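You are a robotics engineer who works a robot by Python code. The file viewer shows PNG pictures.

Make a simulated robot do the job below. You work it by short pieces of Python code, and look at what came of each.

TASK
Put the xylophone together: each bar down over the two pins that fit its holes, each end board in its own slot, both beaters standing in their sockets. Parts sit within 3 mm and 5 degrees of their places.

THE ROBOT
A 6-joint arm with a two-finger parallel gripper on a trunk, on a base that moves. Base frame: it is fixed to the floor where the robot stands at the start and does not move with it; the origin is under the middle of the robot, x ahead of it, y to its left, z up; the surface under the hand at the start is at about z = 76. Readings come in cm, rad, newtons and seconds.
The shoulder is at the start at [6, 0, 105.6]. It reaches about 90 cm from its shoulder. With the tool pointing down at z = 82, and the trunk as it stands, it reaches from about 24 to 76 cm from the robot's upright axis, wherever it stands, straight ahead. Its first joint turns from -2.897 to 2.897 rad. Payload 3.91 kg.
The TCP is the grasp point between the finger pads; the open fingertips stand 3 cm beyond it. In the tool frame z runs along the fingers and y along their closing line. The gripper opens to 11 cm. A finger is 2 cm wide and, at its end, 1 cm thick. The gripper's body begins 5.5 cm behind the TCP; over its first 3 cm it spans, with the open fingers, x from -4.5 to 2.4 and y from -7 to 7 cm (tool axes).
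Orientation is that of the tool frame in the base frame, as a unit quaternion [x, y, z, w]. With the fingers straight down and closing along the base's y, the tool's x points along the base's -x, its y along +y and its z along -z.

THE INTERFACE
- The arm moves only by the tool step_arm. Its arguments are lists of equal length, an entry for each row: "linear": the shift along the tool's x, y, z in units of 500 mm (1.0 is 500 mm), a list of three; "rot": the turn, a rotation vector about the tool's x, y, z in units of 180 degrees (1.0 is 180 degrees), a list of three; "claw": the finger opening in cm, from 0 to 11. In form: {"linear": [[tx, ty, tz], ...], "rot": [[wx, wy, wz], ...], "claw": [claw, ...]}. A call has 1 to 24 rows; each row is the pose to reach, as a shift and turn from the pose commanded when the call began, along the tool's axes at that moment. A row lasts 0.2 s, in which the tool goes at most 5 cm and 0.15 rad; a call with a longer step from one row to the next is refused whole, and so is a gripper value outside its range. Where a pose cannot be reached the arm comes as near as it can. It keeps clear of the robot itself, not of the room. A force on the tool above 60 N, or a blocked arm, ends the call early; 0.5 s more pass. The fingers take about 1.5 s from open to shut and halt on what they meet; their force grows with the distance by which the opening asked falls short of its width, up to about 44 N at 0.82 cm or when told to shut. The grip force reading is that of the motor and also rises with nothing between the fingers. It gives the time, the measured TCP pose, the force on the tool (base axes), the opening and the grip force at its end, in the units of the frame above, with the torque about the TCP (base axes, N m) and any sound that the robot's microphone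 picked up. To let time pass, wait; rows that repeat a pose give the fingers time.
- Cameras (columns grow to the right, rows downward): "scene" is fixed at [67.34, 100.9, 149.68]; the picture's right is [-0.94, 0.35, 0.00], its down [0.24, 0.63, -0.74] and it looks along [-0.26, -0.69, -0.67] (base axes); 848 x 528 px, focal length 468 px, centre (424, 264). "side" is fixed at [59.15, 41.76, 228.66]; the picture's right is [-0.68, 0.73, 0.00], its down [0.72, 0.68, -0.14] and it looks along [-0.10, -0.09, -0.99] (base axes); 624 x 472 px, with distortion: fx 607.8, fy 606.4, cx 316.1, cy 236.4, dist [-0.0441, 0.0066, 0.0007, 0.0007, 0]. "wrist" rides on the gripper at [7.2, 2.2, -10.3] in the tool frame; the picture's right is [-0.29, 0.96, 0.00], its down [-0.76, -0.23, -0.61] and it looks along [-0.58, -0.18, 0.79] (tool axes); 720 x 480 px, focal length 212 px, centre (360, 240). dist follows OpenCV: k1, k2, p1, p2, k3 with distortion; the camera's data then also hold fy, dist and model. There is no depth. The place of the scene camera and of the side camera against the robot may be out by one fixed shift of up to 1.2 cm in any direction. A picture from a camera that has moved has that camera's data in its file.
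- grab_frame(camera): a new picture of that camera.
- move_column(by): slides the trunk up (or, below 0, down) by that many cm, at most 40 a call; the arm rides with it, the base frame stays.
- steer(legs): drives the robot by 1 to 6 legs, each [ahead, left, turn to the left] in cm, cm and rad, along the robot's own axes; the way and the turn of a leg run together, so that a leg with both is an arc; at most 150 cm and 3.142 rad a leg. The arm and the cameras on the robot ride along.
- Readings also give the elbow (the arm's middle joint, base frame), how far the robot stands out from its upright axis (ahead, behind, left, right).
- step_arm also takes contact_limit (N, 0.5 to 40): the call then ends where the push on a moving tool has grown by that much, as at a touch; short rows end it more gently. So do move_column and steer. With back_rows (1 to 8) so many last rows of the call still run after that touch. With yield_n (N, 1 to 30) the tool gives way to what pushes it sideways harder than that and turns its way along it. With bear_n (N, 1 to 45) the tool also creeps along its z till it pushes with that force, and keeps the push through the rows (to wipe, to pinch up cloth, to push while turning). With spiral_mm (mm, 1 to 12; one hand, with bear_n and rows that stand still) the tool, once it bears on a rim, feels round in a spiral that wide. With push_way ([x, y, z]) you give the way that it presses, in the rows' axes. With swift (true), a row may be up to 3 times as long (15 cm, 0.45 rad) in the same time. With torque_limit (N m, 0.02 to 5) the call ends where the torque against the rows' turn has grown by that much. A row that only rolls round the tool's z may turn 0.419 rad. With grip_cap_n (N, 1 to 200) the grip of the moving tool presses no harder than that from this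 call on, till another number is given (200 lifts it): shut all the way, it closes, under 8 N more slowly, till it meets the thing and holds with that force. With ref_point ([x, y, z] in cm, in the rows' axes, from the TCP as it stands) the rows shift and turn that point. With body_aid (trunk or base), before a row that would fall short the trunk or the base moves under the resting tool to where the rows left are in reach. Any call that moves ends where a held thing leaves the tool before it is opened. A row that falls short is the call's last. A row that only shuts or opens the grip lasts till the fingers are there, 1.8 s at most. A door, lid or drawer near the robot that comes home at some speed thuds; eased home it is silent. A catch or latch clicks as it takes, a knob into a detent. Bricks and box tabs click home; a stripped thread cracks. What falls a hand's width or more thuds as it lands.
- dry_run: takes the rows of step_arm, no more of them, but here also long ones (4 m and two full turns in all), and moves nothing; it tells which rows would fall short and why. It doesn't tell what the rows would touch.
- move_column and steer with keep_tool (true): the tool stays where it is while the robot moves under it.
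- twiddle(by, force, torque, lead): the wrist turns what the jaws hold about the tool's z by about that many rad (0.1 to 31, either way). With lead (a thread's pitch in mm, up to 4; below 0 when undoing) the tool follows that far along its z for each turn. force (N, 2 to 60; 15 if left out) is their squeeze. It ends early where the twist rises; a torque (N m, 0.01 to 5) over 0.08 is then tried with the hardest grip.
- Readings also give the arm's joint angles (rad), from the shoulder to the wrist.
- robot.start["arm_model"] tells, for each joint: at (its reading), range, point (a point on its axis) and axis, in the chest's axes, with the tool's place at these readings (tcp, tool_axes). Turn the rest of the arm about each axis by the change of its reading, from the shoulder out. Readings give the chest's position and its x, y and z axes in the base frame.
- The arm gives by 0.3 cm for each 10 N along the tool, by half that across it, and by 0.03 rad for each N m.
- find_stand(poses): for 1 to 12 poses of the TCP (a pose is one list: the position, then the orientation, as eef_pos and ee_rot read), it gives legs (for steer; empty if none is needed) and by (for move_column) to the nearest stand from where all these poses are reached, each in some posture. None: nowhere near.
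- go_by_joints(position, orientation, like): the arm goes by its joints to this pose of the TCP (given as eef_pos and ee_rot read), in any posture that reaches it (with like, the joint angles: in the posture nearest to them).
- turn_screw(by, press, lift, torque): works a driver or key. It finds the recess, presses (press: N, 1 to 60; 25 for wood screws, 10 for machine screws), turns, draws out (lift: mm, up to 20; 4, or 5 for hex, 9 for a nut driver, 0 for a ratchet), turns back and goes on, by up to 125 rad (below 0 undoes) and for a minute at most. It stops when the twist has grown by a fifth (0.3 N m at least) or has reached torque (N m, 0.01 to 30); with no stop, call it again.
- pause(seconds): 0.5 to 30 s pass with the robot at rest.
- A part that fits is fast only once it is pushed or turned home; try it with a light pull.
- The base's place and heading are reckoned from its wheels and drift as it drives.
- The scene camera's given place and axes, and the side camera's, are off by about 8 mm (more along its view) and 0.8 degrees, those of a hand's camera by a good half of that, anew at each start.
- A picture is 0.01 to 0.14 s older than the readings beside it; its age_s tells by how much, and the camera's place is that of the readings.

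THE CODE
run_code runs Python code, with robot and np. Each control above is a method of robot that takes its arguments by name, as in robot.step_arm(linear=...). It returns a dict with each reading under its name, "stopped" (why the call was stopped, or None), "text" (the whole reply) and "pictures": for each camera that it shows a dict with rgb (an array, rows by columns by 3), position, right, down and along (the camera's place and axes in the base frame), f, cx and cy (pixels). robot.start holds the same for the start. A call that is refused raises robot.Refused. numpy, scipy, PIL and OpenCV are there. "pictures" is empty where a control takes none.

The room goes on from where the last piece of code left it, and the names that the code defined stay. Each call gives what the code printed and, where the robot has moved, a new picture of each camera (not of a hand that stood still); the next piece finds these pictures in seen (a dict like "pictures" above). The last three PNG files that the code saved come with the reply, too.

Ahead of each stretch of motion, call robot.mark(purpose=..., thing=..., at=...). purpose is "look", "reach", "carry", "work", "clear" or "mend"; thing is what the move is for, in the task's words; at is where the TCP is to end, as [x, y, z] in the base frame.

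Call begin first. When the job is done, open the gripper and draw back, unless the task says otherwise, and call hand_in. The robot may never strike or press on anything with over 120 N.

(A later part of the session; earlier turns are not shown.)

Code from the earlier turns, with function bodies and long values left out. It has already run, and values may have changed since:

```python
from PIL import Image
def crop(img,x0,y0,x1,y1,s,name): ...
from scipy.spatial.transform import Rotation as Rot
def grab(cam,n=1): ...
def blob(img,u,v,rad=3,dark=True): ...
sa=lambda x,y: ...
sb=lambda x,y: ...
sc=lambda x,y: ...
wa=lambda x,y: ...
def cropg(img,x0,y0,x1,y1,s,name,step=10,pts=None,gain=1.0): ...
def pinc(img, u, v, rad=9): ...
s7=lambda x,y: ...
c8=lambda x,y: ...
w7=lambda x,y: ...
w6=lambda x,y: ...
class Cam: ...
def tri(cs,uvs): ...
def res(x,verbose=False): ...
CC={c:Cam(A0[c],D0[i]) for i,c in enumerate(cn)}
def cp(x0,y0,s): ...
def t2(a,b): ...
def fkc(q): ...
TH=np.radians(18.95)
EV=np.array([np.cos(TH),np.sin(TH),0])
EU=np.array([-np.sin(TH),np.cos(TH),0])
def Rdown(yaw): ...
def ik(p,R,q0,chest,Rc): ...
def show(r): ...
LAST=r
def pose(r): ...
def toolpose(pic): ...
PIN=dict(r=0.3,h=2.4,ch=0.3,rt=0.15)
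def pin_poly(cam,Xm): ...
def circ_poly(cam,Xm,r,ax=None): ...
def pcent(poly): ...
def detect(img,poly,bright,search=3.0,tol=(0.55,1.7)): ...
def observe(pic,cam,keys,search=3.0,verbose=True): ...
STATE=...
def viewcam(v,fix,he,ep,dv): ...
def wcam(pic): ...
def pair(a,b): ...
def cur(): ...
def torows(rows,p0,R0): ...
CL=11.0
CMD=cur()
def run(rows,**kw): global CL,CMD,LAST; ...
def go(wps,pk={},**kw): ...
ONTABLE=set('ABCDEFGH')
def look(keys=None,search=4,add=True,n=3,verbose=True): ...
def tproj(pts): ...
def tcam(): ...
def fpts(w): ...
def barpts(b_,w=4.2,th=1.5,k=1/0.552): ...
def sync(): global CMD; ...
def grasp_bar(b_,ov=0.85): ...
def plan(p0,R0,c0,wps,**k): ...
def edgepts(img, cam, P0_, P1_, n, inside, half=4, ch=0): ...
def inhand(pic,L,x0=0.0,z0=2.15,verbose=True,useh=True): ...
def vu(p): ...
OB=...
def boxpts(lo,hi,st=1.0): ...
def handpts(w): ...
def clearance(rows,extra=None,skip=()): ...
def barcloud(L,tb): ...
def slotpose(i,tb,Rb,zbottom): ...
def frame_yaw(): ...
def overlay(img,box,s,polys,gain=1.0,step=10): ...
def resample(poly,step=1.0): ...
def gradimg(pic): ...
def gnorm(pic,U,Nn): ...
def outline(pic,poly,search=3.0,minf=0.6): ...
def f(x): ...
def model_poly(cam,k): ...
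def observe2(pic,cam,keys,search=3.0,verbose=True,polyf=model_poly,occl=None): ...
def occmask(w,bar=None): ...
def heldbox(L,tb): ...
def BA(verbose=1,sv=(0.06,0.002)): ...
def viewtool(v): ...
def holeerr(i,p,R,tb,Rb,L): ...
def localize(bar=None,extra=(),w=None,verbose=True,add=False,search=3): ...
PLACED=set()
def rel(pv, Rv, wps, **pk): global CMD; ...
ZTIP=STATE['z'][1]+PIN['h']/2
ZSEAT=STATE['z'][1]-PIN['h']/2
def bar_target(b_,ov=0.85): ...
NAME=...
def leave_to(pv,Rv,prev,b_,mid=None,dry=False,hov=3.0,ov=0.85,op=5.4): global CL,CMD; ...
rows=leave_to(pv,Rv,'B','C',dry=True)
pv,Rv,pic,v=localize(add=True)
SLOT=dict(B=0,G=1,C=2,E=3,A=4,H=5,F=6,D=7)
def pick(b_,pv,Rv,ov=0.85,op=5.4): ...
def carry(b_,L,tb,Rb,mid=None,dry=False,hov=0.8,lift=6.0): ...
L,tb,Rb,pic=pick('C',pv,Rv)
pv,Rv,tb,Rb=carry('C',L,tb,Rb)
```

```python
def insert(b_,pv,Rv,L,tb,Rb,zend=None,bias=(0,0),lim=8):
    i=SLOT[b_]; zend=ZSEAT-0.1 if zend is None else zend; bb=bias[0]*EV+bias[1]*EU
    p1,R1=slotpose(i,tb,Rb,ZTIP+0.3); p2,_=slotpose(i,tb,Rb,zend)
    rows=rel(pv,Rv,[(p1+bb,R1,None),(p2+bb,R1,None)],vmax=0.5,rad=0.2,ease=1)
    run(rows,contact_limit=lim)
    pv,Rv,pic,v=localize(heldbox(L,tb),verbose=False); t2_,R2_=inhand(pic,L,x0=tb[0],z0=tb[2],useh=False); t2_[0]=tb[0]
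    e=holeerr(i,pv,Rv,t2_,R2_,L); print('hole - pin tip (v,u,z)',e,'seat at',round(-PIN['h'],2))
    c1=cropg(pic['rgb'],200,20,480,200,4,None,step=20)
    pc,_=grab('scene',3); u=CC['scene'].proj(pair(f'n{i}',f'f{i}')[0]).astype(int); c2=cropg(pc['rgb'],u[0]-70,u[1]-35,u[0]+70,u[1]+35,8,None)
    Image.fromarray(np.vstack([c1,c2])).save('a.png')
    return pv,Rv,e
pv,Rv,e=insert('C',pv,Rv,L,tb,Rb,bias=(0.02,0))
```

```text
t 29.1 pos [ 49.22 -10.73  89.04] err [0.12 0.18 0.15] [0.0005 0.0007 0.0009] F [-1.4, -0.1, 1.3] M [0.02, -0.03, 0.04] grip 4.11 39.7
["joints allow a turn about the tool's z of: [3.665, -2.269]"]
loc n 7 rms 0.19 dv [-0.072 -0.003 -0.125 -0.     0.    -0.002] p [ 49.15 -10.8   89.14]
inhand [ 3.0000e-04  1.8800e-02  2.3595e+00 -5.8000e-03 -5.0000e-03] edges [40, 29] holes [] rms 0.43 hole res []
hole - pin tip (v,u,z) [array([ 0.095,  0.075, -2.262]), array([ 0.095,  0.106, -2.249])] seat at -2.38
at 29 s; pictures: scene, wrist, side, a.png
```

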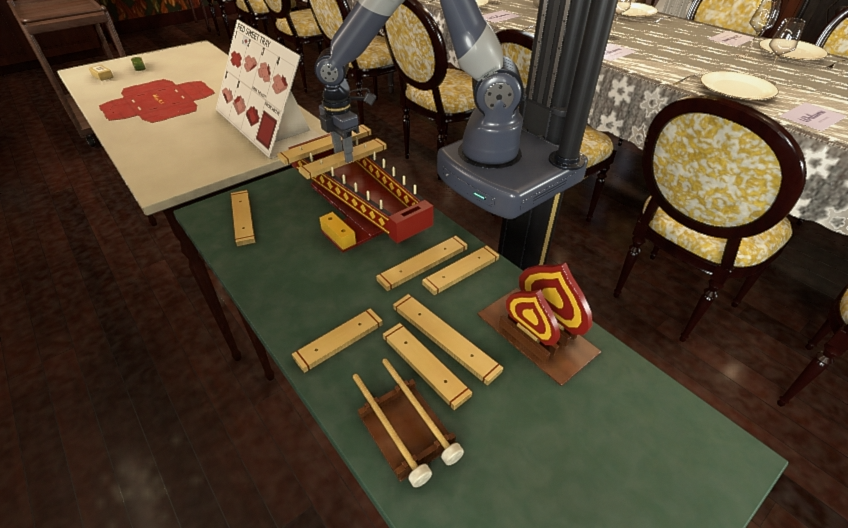

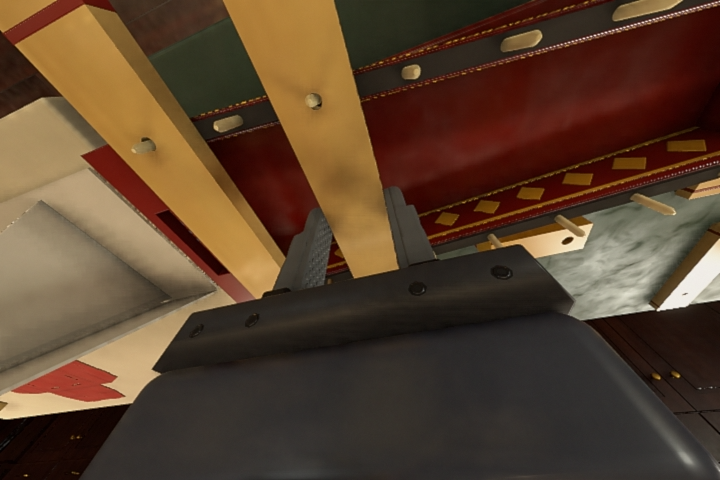

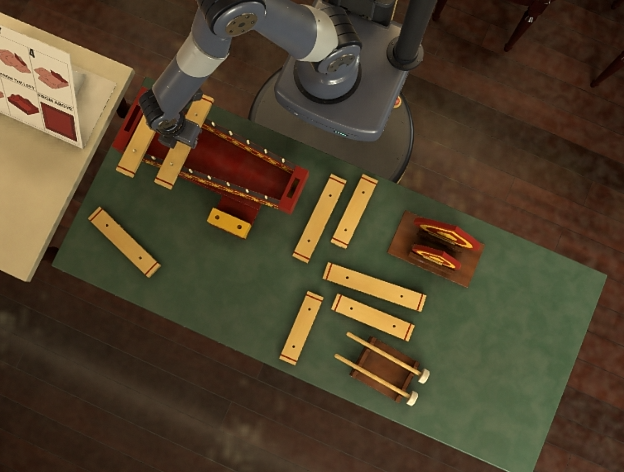

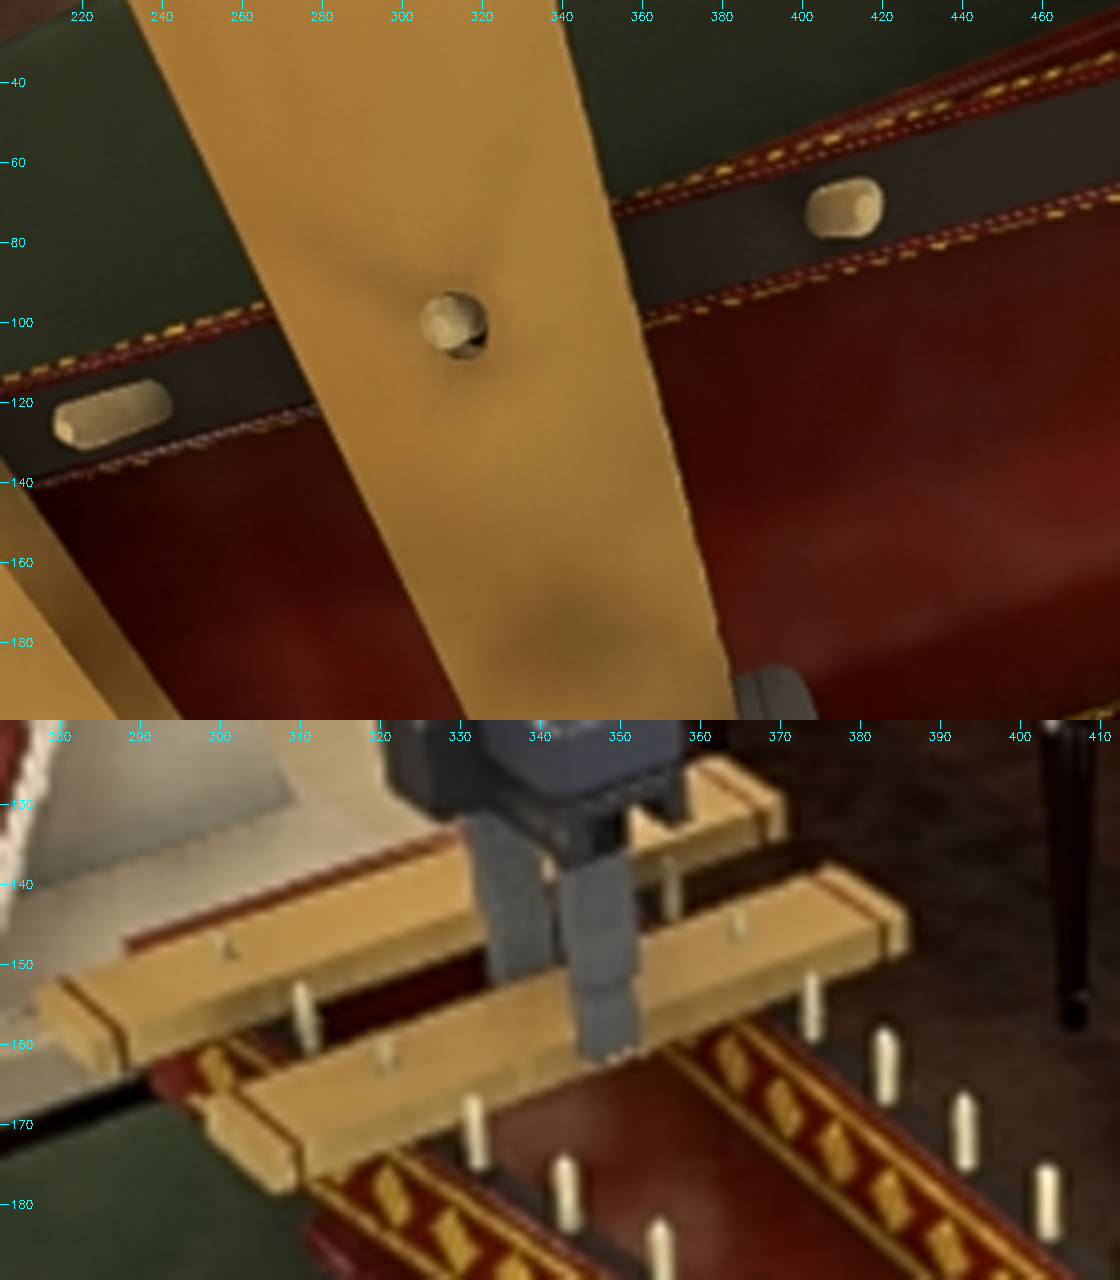

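```python
PLACED.add(2)
r=leave_to(pv,Rv,'C','A')
pv,Rv,pic,v=localize(add=True)
print(bar_target('A')[0])
```

```text
14 {'frame': (0.7, 0), 'pins': (0.0, 0)}
t 33.8 pos [77.56 -6.99 82.05] err [-0.02 -0.19 -0.42] [ 0.0007  0.0004 -0.0031] F [0.7, -0.1, -0.7] M [-0.02, -0.01, 0.0] grip 6.01 0.0
["joints allow a turn about the tool's z of: [4.712, -1.222]"]
A0:[-0.5 -0. ] g-0.2; A1:[-0.4 -0.3] g-0.3; E1:[-0.5 -1. ]b; F1:[-0.8 -1.1]b; S0:[-0.9 -1.3] g-0.3; S1:[-0.8 -1.4] g-0.3
loc n 6 rms 0.09 dv [ 0.011  0.036 -0.039  0.     0.001  0.002] p [77.54 -6.98 82.1 ]
[77.57416929 -6.80270898 79.47613992]
at 34 s; pictures: scene, wrist, side
```

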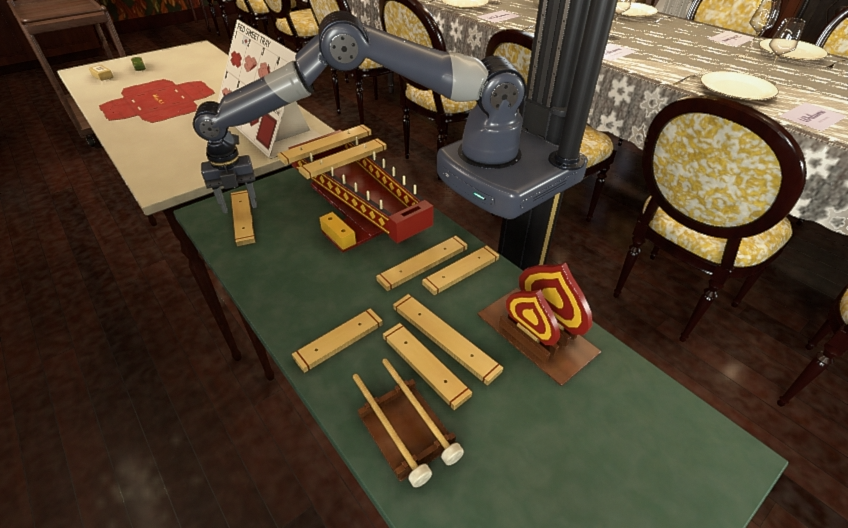

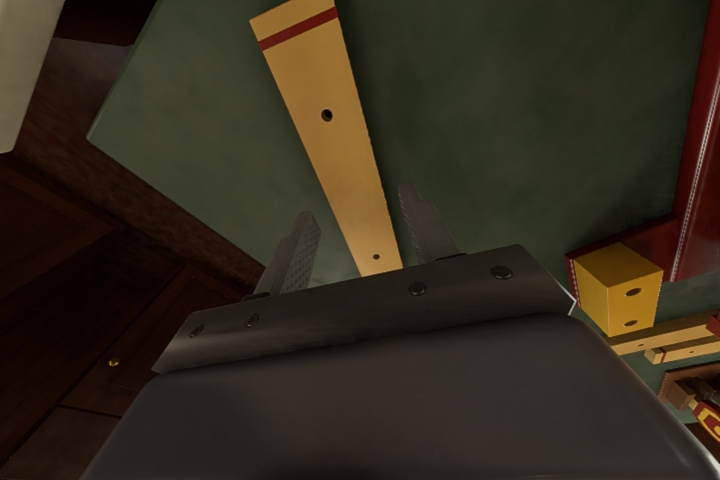

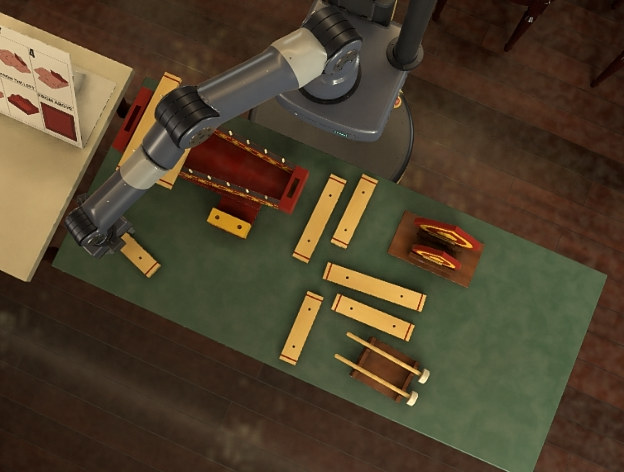

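```python
OB['bars']=((29.3,-38.2,85),(56.5,0,86.8))
L,tb,Rb,pic=pick('A',pv,Rv,ov=0.92)
assert abs(tb[0])<0.6 and abs(tb[1])<0.15 and 3.9<LAST['grip_width']<4.3
pv,Rv,tb,Rb=carry('A',L,tb,Rb,lift=8)
```

```text
t 35.5 pos [77.67 -6.84 79.39] err [ 0.1  -0.03 -0.01] [ 0.0003  0.0038 -0.0055] F [0.3, -0.1, 0.7] M [-0.01, 0.0, 0.01] grip 4.11 39.3
["joints allow a turn about the tool's z of: [4.712, -1.222]"]
inhand [-4.6300e-02  2.8000e-03  2.0359e+00  5.0000e-04 -3.7000e-03] edges [40, 30] holes [(1, [319.7, 119.36], 1.03)] rms 0.26 hole res [ 0.19 -0.05]
13 {'frame': (3.1, 12), 'pins': (0.6, 12), 'bars': (1.7, 12)}
t 38.5 pos [45.86 -1.86 91.99] err [-0.02 -0.    0.11] [-0.0027 -0.0032  0.0053] F [-0.5, -0.4, -1.2] M [-0.02, -0.01, 0.0] grip 4.11 39.5
["joints allow a turn about the tool's z of: [3.491, -2.443]"]
D0:[-0.1 -0.6]b; D1:[-0.2 -0.6]b; S1:[-0.3 -0.5] g-0.3; n1:[-1.7 -0.1] g0.0; n3:[-1.5 -0.5] g-0.0; n5:[-1.  -1.1] g-0.2; n6:[-0.9 -1.2] g-0.1; n7:[-0.9 -1.5] g-0.0; f1:[-0.6  0.3] g-0.0; f6:[-0.5 -0.7] g-0.0; f7:[-0.5 -0.9] g-0.0
loc n 11 rms 0.07 dv [0.044 0.034 0.043 0.001 0.001 0.002] p [45.91 -1.8  91.97]
inhand [-0.0492  0.0384  1.927  -0.0033 -0.0044] edges [40, 30] holes [(1, [319.89, 119.5], 0.99)] rms 0.43 hole res [ 0.34 -0.05]
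hole - pin tip (v,u,z) [array([0.053, 0.042, 0.969]), array([0.052, 0.099, 1.045])]
at 39 s; pictures: scene, wrist, side, a.png
```

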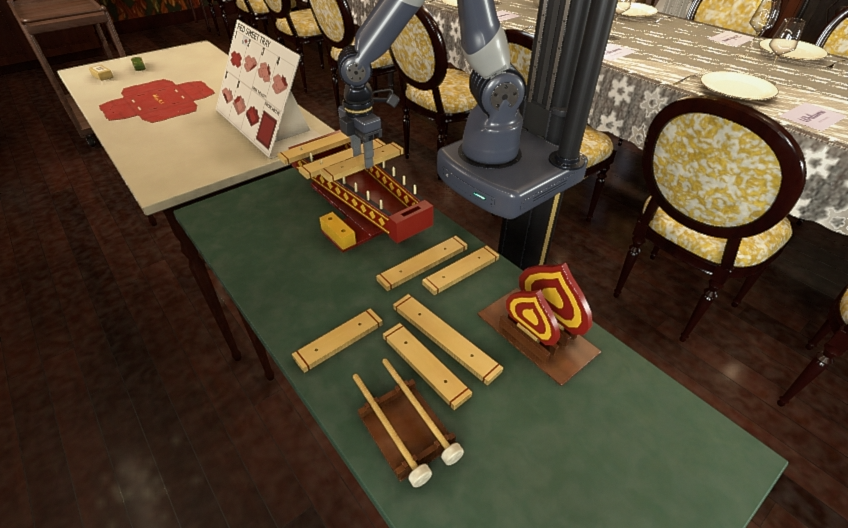

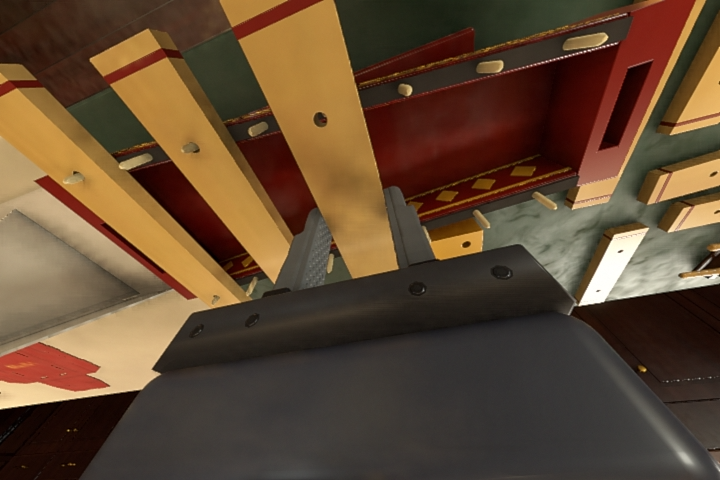

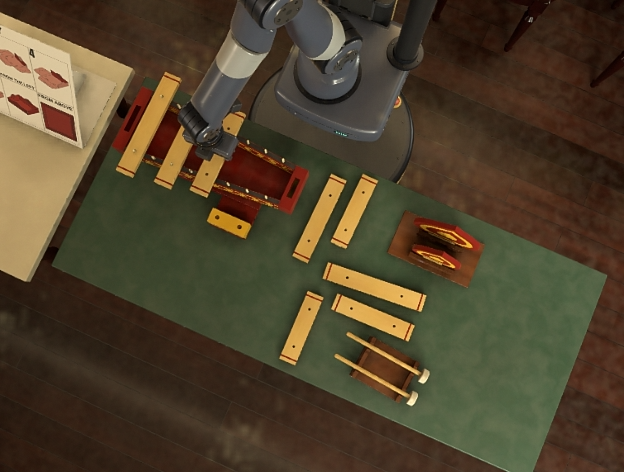

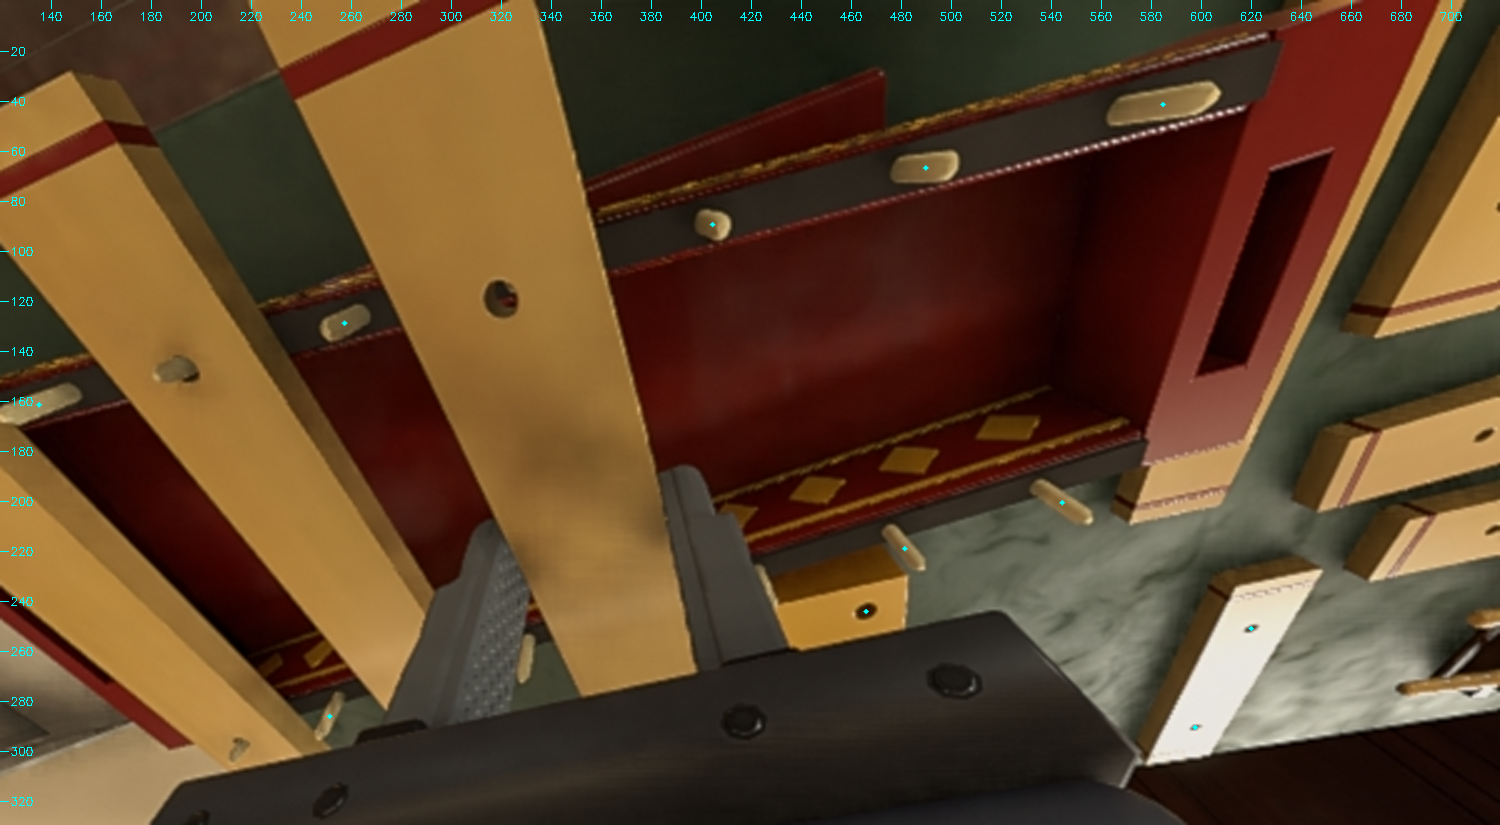

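```python
tb=np.array([-0.046,0.01,2.03]); Rb=Rot.from_rotvec([0,0,-0.004]).as_matrix()
pv,Rv,e=insert('A',pv,Rv,L,tb,Rb,zend=ZSEAT-0.15)
```

```text
STOPPED stopped in row 8: the force on the tool changed by as much as was asked; the commanded pose now lies on the row's line, as far along as the tool got
t 41.0 pos [45.92 -1.85 88.57] err [0. 0. 0.] [0. 0. 0.] F [-0.3, 0.3, -0.7] M [-0.04, -0.01, 0.03] grip 4.11 39.7
["joints allow a turn about the tool's z of: [3.491, -2.443]", "stopped in row 8: the force on the tool changed by as much as was asked; the commanded pose now lies on the row's line, as far along as the tool got"]
loc n 7 rms 0.11 dv [-0.069  0.047 -0.172  0.001  0.001 -0.   ] p [45.85 -1.9  88.73]
inhand [-0.0042  0.0349  1.9287 -0.0044 -0.0048] edges [40, 30] holes [] rms 0.36 hole res []
hole - pin tip (v,u,z) [array([-0.045,  0.024, -2.263]), array([-0.045, -0.016, -2.199])] seat at -2.38
at 41 s; pictures: scene, wrist, side, a.png
```

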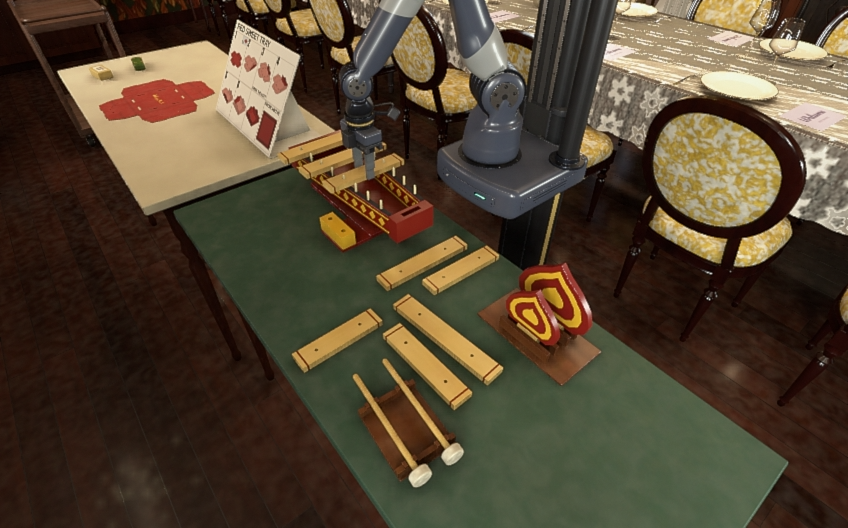

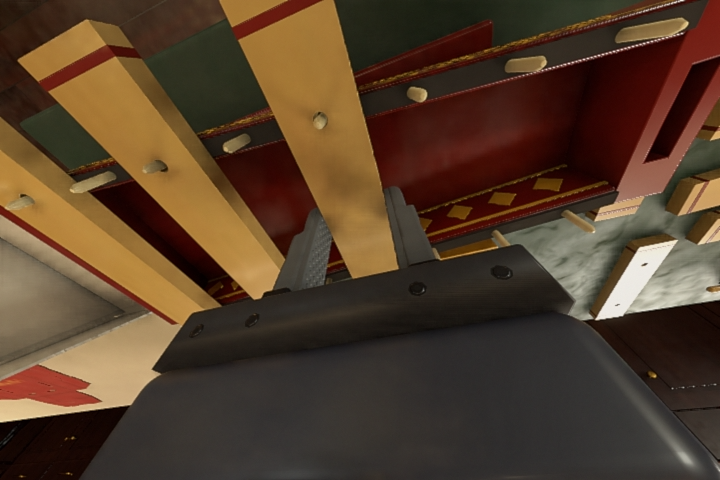

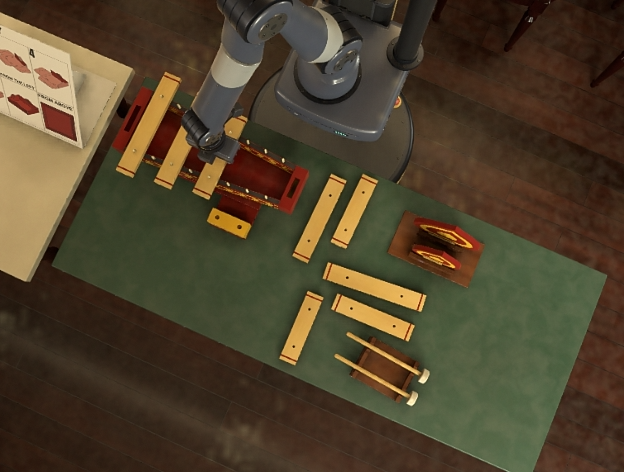

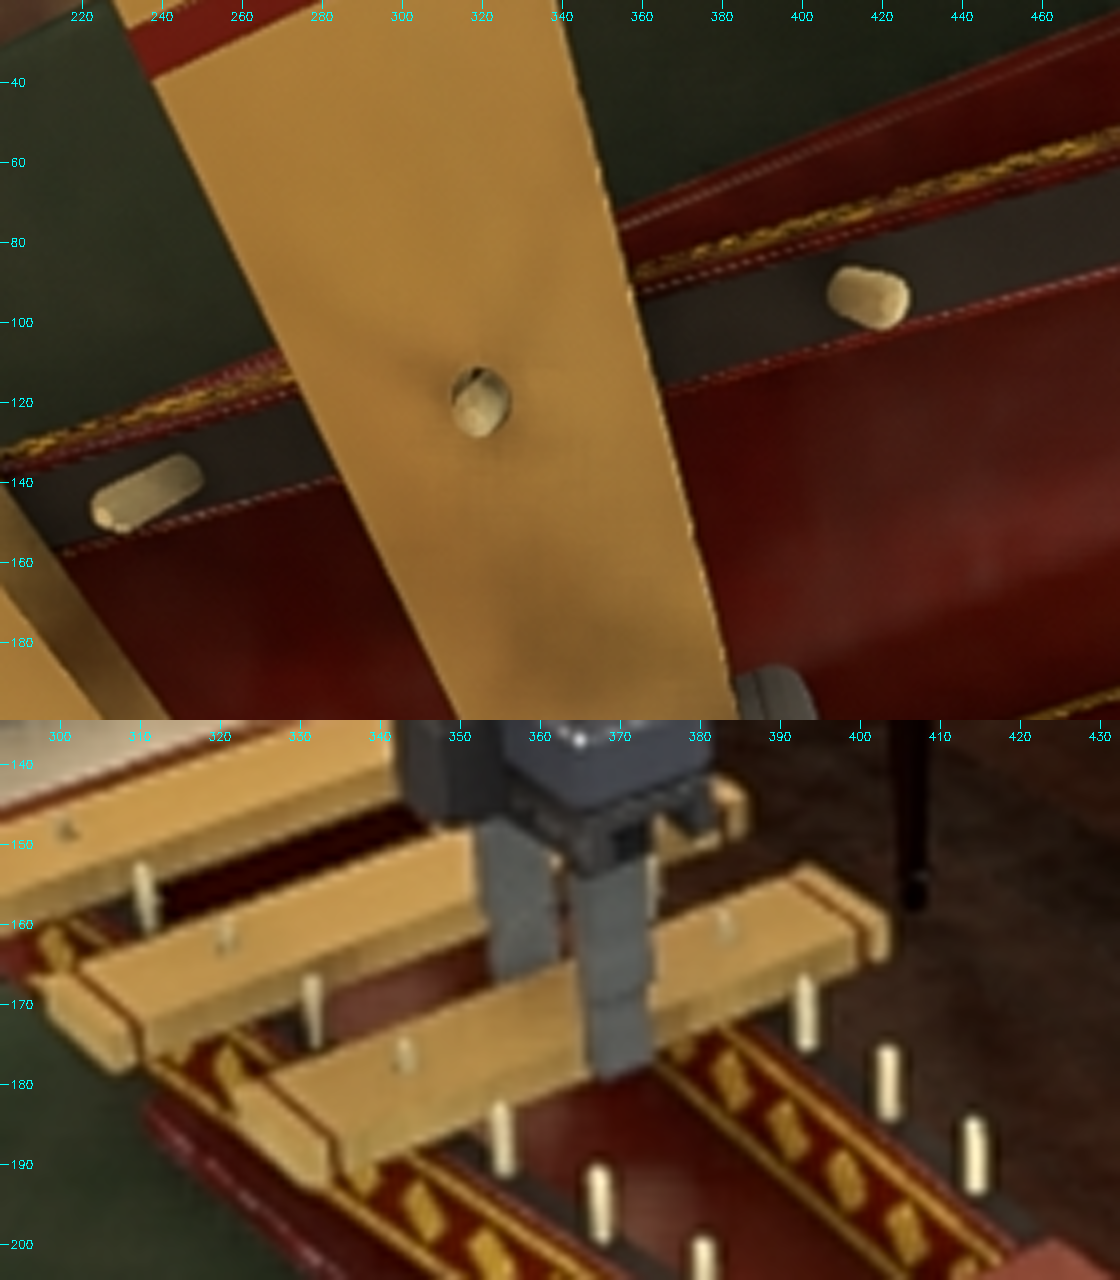

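```python
PLACED.add(4)
rows=leave_to(pv,Rv,'A','F',dry=True); print(clearance(rows[1:]))
r=leave_to(pv,Rv,'A','F')
pv,Rv,pic,v=localize(add=True)
print(bar_target('F')[0])
```

```text
13 {'frame': (0.3, 0), 'pins': (0.0, 0), 'bars': (0.0, 0)}
{'frame': (3.6, 6), 'pins': (1.8, 4), 'bars': (2.7, 4)}
13 {'frame': (0.3, 0), 'pins': (0.0, 0), 'bars': (0.0, 0)}
t 44.6 pos [32.39 30.67 82.43] err [-0.09  0.35 -0.05] [-0.0017  0.0011 -0.0012] F [0.5, 0.0, -0.3] M [-0.02, 0.0, 0.04] grip 6.01 0.1
["joints allow a turn about the tool's z of: [2.269, -3.665]"]
E0:[1.1 0.3] g-0.4; F0:[1.5 0.7] g-0.2; F1:[0.7 0.1] g-0.4; G1:[-0.1  0.4] g-0.3; f6:[ 1.7 -0.7] g-0.2
loc n 5 rms 0.09 dv [-0.067 -0.03  -0.064 -0.001 -0.    -0.001] p [32.34 30.6  82.47]
[32.4854767  30.31201343 79.4776865 ]
at 45 s; pictures: scene, wrist, side
```

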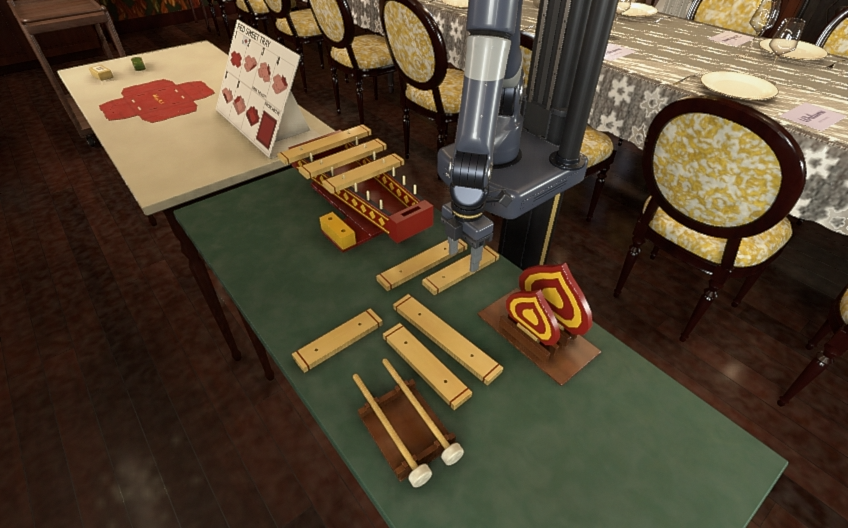

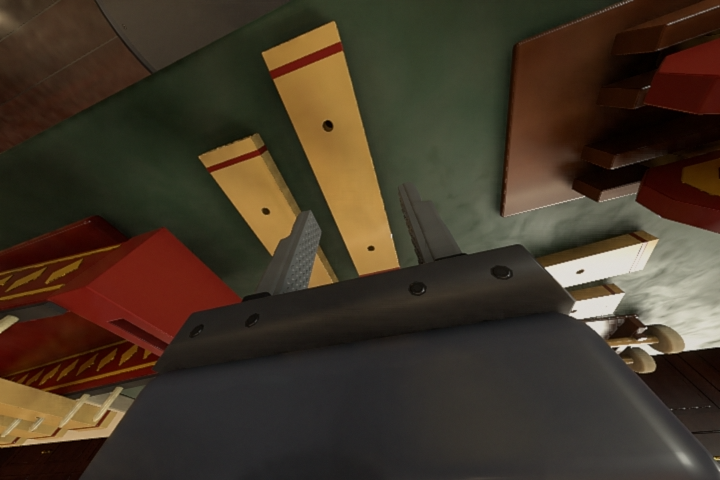

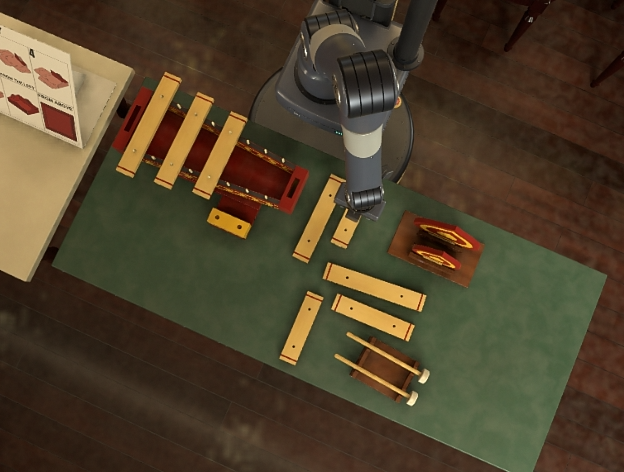

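```python
L,tb0,Rb0,pic=pick('F',pv,Rv,ov=0.9)
assert abs(tb0[0])<0.6 and abs(tb0[1])<0.15 and 3.9<LAST['grip_width']<4.3
pv,Rv,tb,Rb=carry('F',L,tb0,Rb0,lift=8)
print(holeerr(6,pv,Rv,tb0,Rb0,L))
```

```text
t 46.8 pos [32.89 30.18 79.2 ] err [ 0.4  -0.13 -0.23] [0.0011 0.0016 0.0005] F [0.4, 0.4, -0.5] M [0.0, 0.02, -0.04] grip 4.11 39.2
["joints allow a turn about the tool's z of: [2.269, -3.665]"]
inhand [2.9370e-01 1.3200e-02 1.7682e+00 1.5000e-03 1.7000e-03] edges [40, 30] holes [(1, [322.71, 128.08], 1.05)] rms 0.22 hole res [ 0.12 -0.04]
11 {'frame': (3.1, 10), 'pins': (0.6, 10), 'chest': (3.6, 1), 'bars': (1.7, 10)}
t 49.8 pos [43.35  6.82 91.32] err [ 0.27 -0.5  -0.29] [ 0.0026  0.0015 -0.0002] F [0.2, 0.8, -1.3] M [-0.01, 0.0, 0.0] grip 4.11 39.3
["joints allow a turn about the tool's z of: [3.142, -2.793]"]
E0:[0.1 0.1] g-0.3; E1:[-0.2 -0.1] g-0.3; G0:[-0.7 -0. ] g-0.3; H0:[-0.7 -0.2] g-0.1; n1:[ 2.6 -0.4] g-0.1; n3:[1.9 0. ] g-0.1; n5:[1.2 0.2] g-0.2; n7:[0.4 0.7] g-0.2; f3:[ 1.  -0.6] g-0.1
loc n 9 rms 0.1 dv [-0.037 -0.011 -0.102 -0.002 -0.    -0.001] p [43.3   6.78 91.41]
inhand [ 2.9120e-01  4.0200e-02  1.7216e+00 -1.3000e-03 -1.2000e-03] edges [36, 30] holes [(1, [322.71, 128.2], 1.02)] rms 0.43 hole res [ 0.28 -0.05]
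hole - pin tip (v,u,z) [array([ 0.044, -0.57 ,  0.631]), array([ 0.044, -0.536,  0.676])]
[array([ 0.038, -0.582,  0.599]), array([ 0.038, -0.578,  0.614])]
at 50 s; pictures: scene, wrist, side, a.png
```

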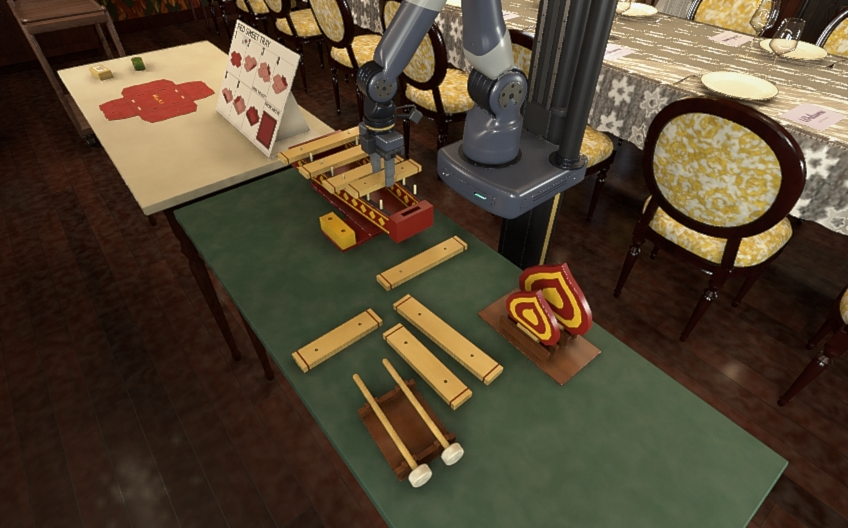

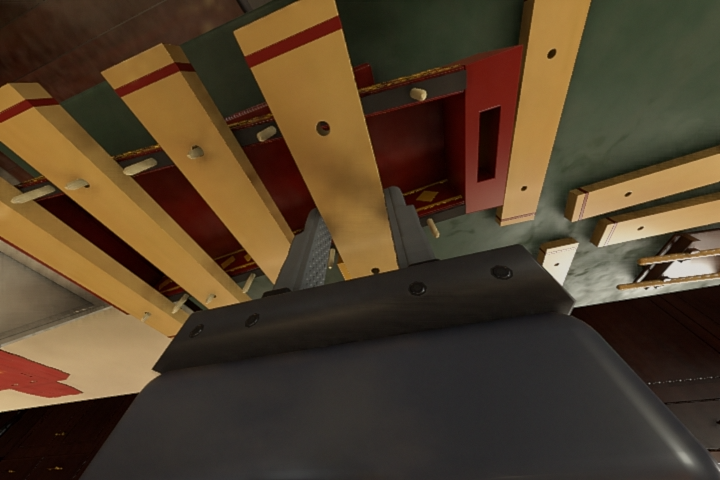

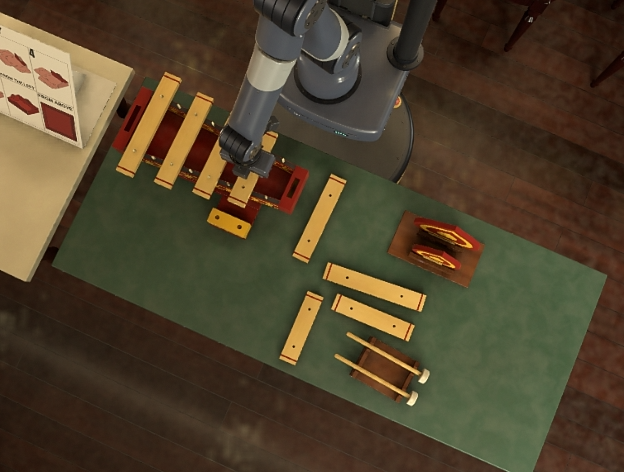

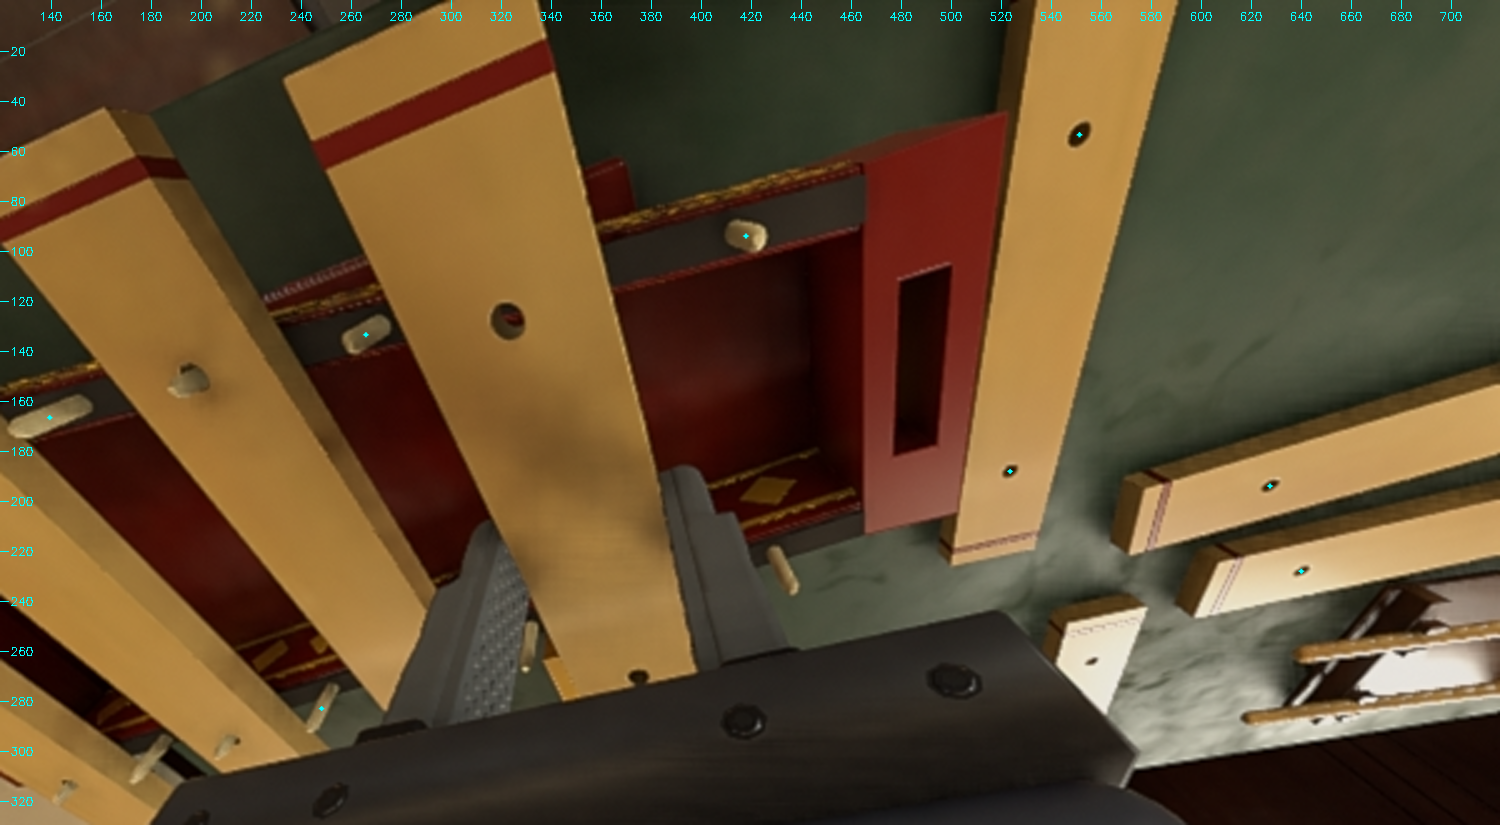

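```python
tb,Rb=tb0,Rb0
def approach(b_,pv,Rv,L,tb,Rb,gain=0.8,hov=0.25):
    i=SLOT[b_]; p1,R1=slotpose(i,tb,Rb,ZTIP+hov); p1[:2]=pv[:2]+gain*(p1-pv)[:2]
    run(rel(pv,Rv,[(p1,R1,None)],vmax=0.5,ease=1),contact_limit=5)
    pv,Rv,pic,v=localize(heldbox(L,tb),add=True,verbose=False)
    e=holeerr(i,pv,Rv,tb,Rb,L); print('hole - pin tip (v,u,z)',e); return pv,Rv,e
pv,Rv,e=approach('F',pv,Rv,L,tb,Rb)
def insert(b_,pv,Rv,L,tb,Rb,zend=None,gain=0.8,lim=8):
    i=SLOT[b_]; zend=ZSEAT-0.1 if zend is None else zend
    p1,R1=slotpose(i,tb,Rb,ZTIP+0.3); p2,_=slotpose(i,tb,Rb,zend)
    p1[2]=min(p1[2],pv[2]-0.25); p1[:2]=p2[:2]=pv[:2]+gain*(p1-pv)[:2]
    rows=rel(pv,Rv,[(p1,R1,None),(p2,R1,None)],vmax=0.5,rad=0.2,ease=1)
    run(rows,contact_limit=lim)
    pv,Rv,pic,v=localize(heldbox(L,tb),verbose=False); inhand(pic,L,x0=tb[0],z0=tb[2],useh=False)
    e=holeerr(i,pv,Rv,tb,Rb,L); print('hole - pin tip (v,u,z)',e,'seat at',round(-PIN['h'],2))
    c1=cropg(pic['rgb'],200,20,480,280,4,None,step=20)
    pc,_=grab('scene',3); u=CC['scene'].proj(pair(f'n{i}',f'f{i}')[0]).astype(int); c2=cropg(pc['rgb'],u[0]-70,u[1]-30,u[0]+70,u[1]+30,8,None)
    Image.fromarray(np.vstack([c1,c2])).save('a.png')
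    return pv,Rv,e
if np.abs(np.array(e)[:,:2]).max()<0.2:
    pv,Rv,e=insert('F',pv,Rv,L,tb,Rb)
```

```text
t 50.7 pos [43.17  7.43 91.  ] err [ 0.05  0.22 -0.06] [ 0.001   0.0001 -0.0008] F [-0.2, 0.2, -0.7] M [-0.03, -0.02, 0.04] grip 4.11 39.1
["joints allow a turn about the tool's z of: [3.142, -2.793]"]
loc n 8 rms 0.1 dv [-0.069  0.007 -0.092 -0.001  0.001 -0.   ] p [43.13  7.38 91.08]
hole - pin tip (v,u,z) [array([0.071, 0.036, 0.272]), array([0.071, 0.043, 0.285])]
STOPPED stopped in row 7: the force on the tool changed by as much as was asked; the commanded pose now lies on the row's line, as far along as the tool got
t 52.9 pos [43.2   7.35 88.47] err [0. 0. 0.] [0. 0. 0.] F [-0.5, -0.4, 1.5] M [0.04, -0.05, -0.02] grip 4.11 39.0
["joints allow a turn about the tool's z of: [3.142, -2.793]", "stopped in row 7: the force on the tool changed by as much as was asked; the commanded pose now lies on the row's line, as far along as the tool got"]
loc n 7 rms 0.11 dv [-0.019 -0.046 -0.039 -0.004  0.    -0.001] p [43.18  7.33 88.5 ]
inhand [ 0.3822  0.0443  1.6942 -0.0123 -0.0025] edges [40, 30] holes [] rms 0.33 hole res []
hole - pin tip (v,u,z) [array([ 0.086, -0.043, -2.287]), array([ 0.086, -0.036, -2.317])] seat at -2.38
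at 53 s; pictures: scene, wrist, side, a.png
```

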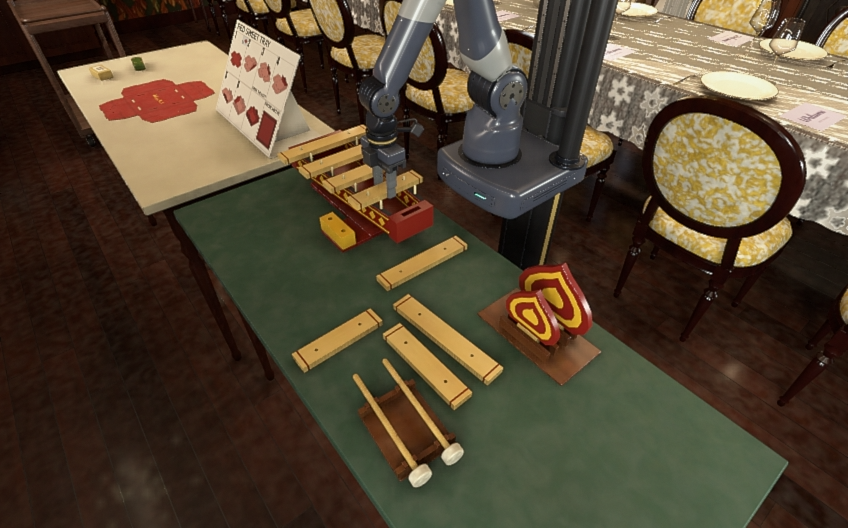

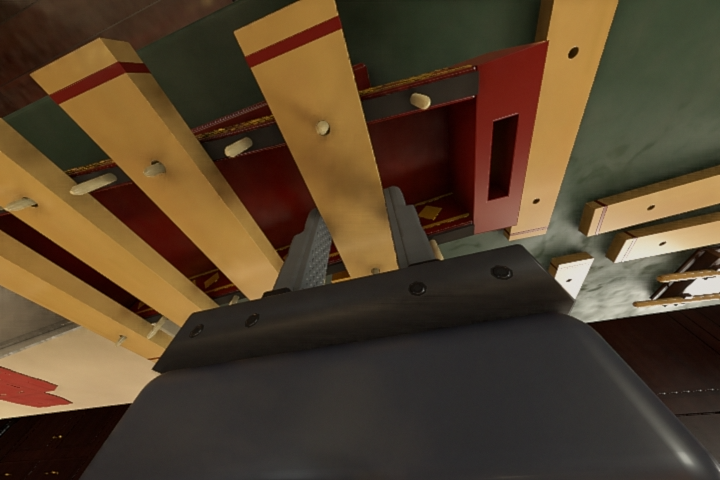

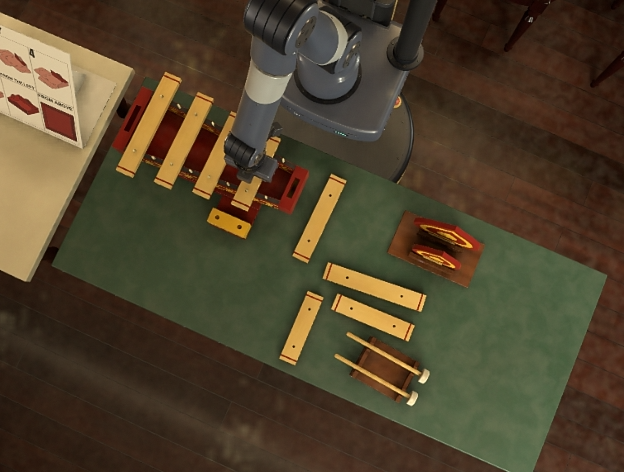

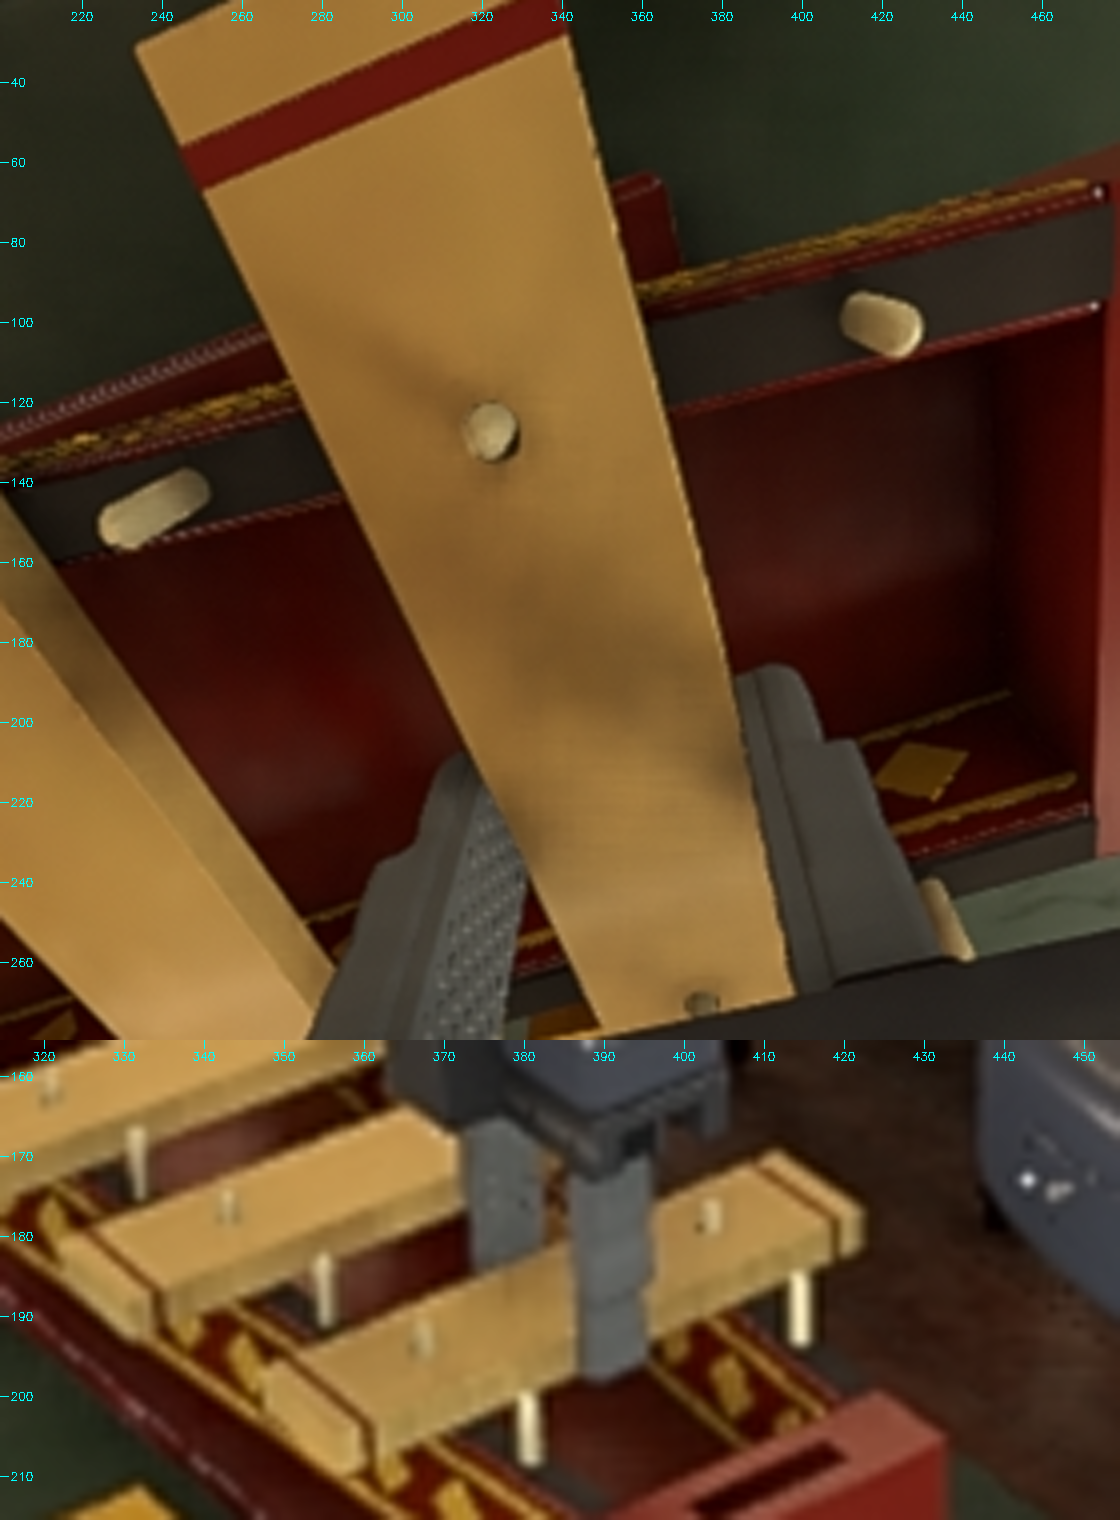

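```python
PLACED.add(6)
rows=leave_to(pv,Rv,'F','G',dry=True); cl=clearance(rows[1:]); print(cl)
assert all(v[0]>1.5 for v in cl.values())
r=leave_to(pv,Rv,'F','G',ov=0.7)
pv,Rv,pic,v=localize(add=True)
print(bar_target('G',0.7)[0])
```

```text
17 {'frame': (0.1, 0), 'pins': (0.0, 0), 'bars': (0.0, 0)}
{'pins': (2.7, 0), 'bars': (3.7, 3)}
17 {'frame': (0.1, 0), 'pins': (0.0, 0), 'bars': (0.0, 0)}
t 57.9 pos [43.04 46.75 82.61] err [-0.17 -0.05 -0.01] [ 0.0015  0.0012 -0.0049] F [0.7, 0.0, -0.4] M [-0.02, 0.02, 0.01] grip 6.0 0.1
["joints allow a turn about the tool's z of: [4.014, -1.92]"]
D0:[0.7 2.2] g-0.0; G0:[-0.7  1.4] g-0.2; G1:[-0.6  0.1] g-0.5; H0:[-0.2  0.9] g-0.2
loc n 4 rms 0.08 dv [ 0.045 -0.027 -0.073  0.     0.     0.001] p [43.   46.68 82.65]
[43.2090018  46.79945427 79.62595129]
at 58 s; pictures: scene, wrist, side
```

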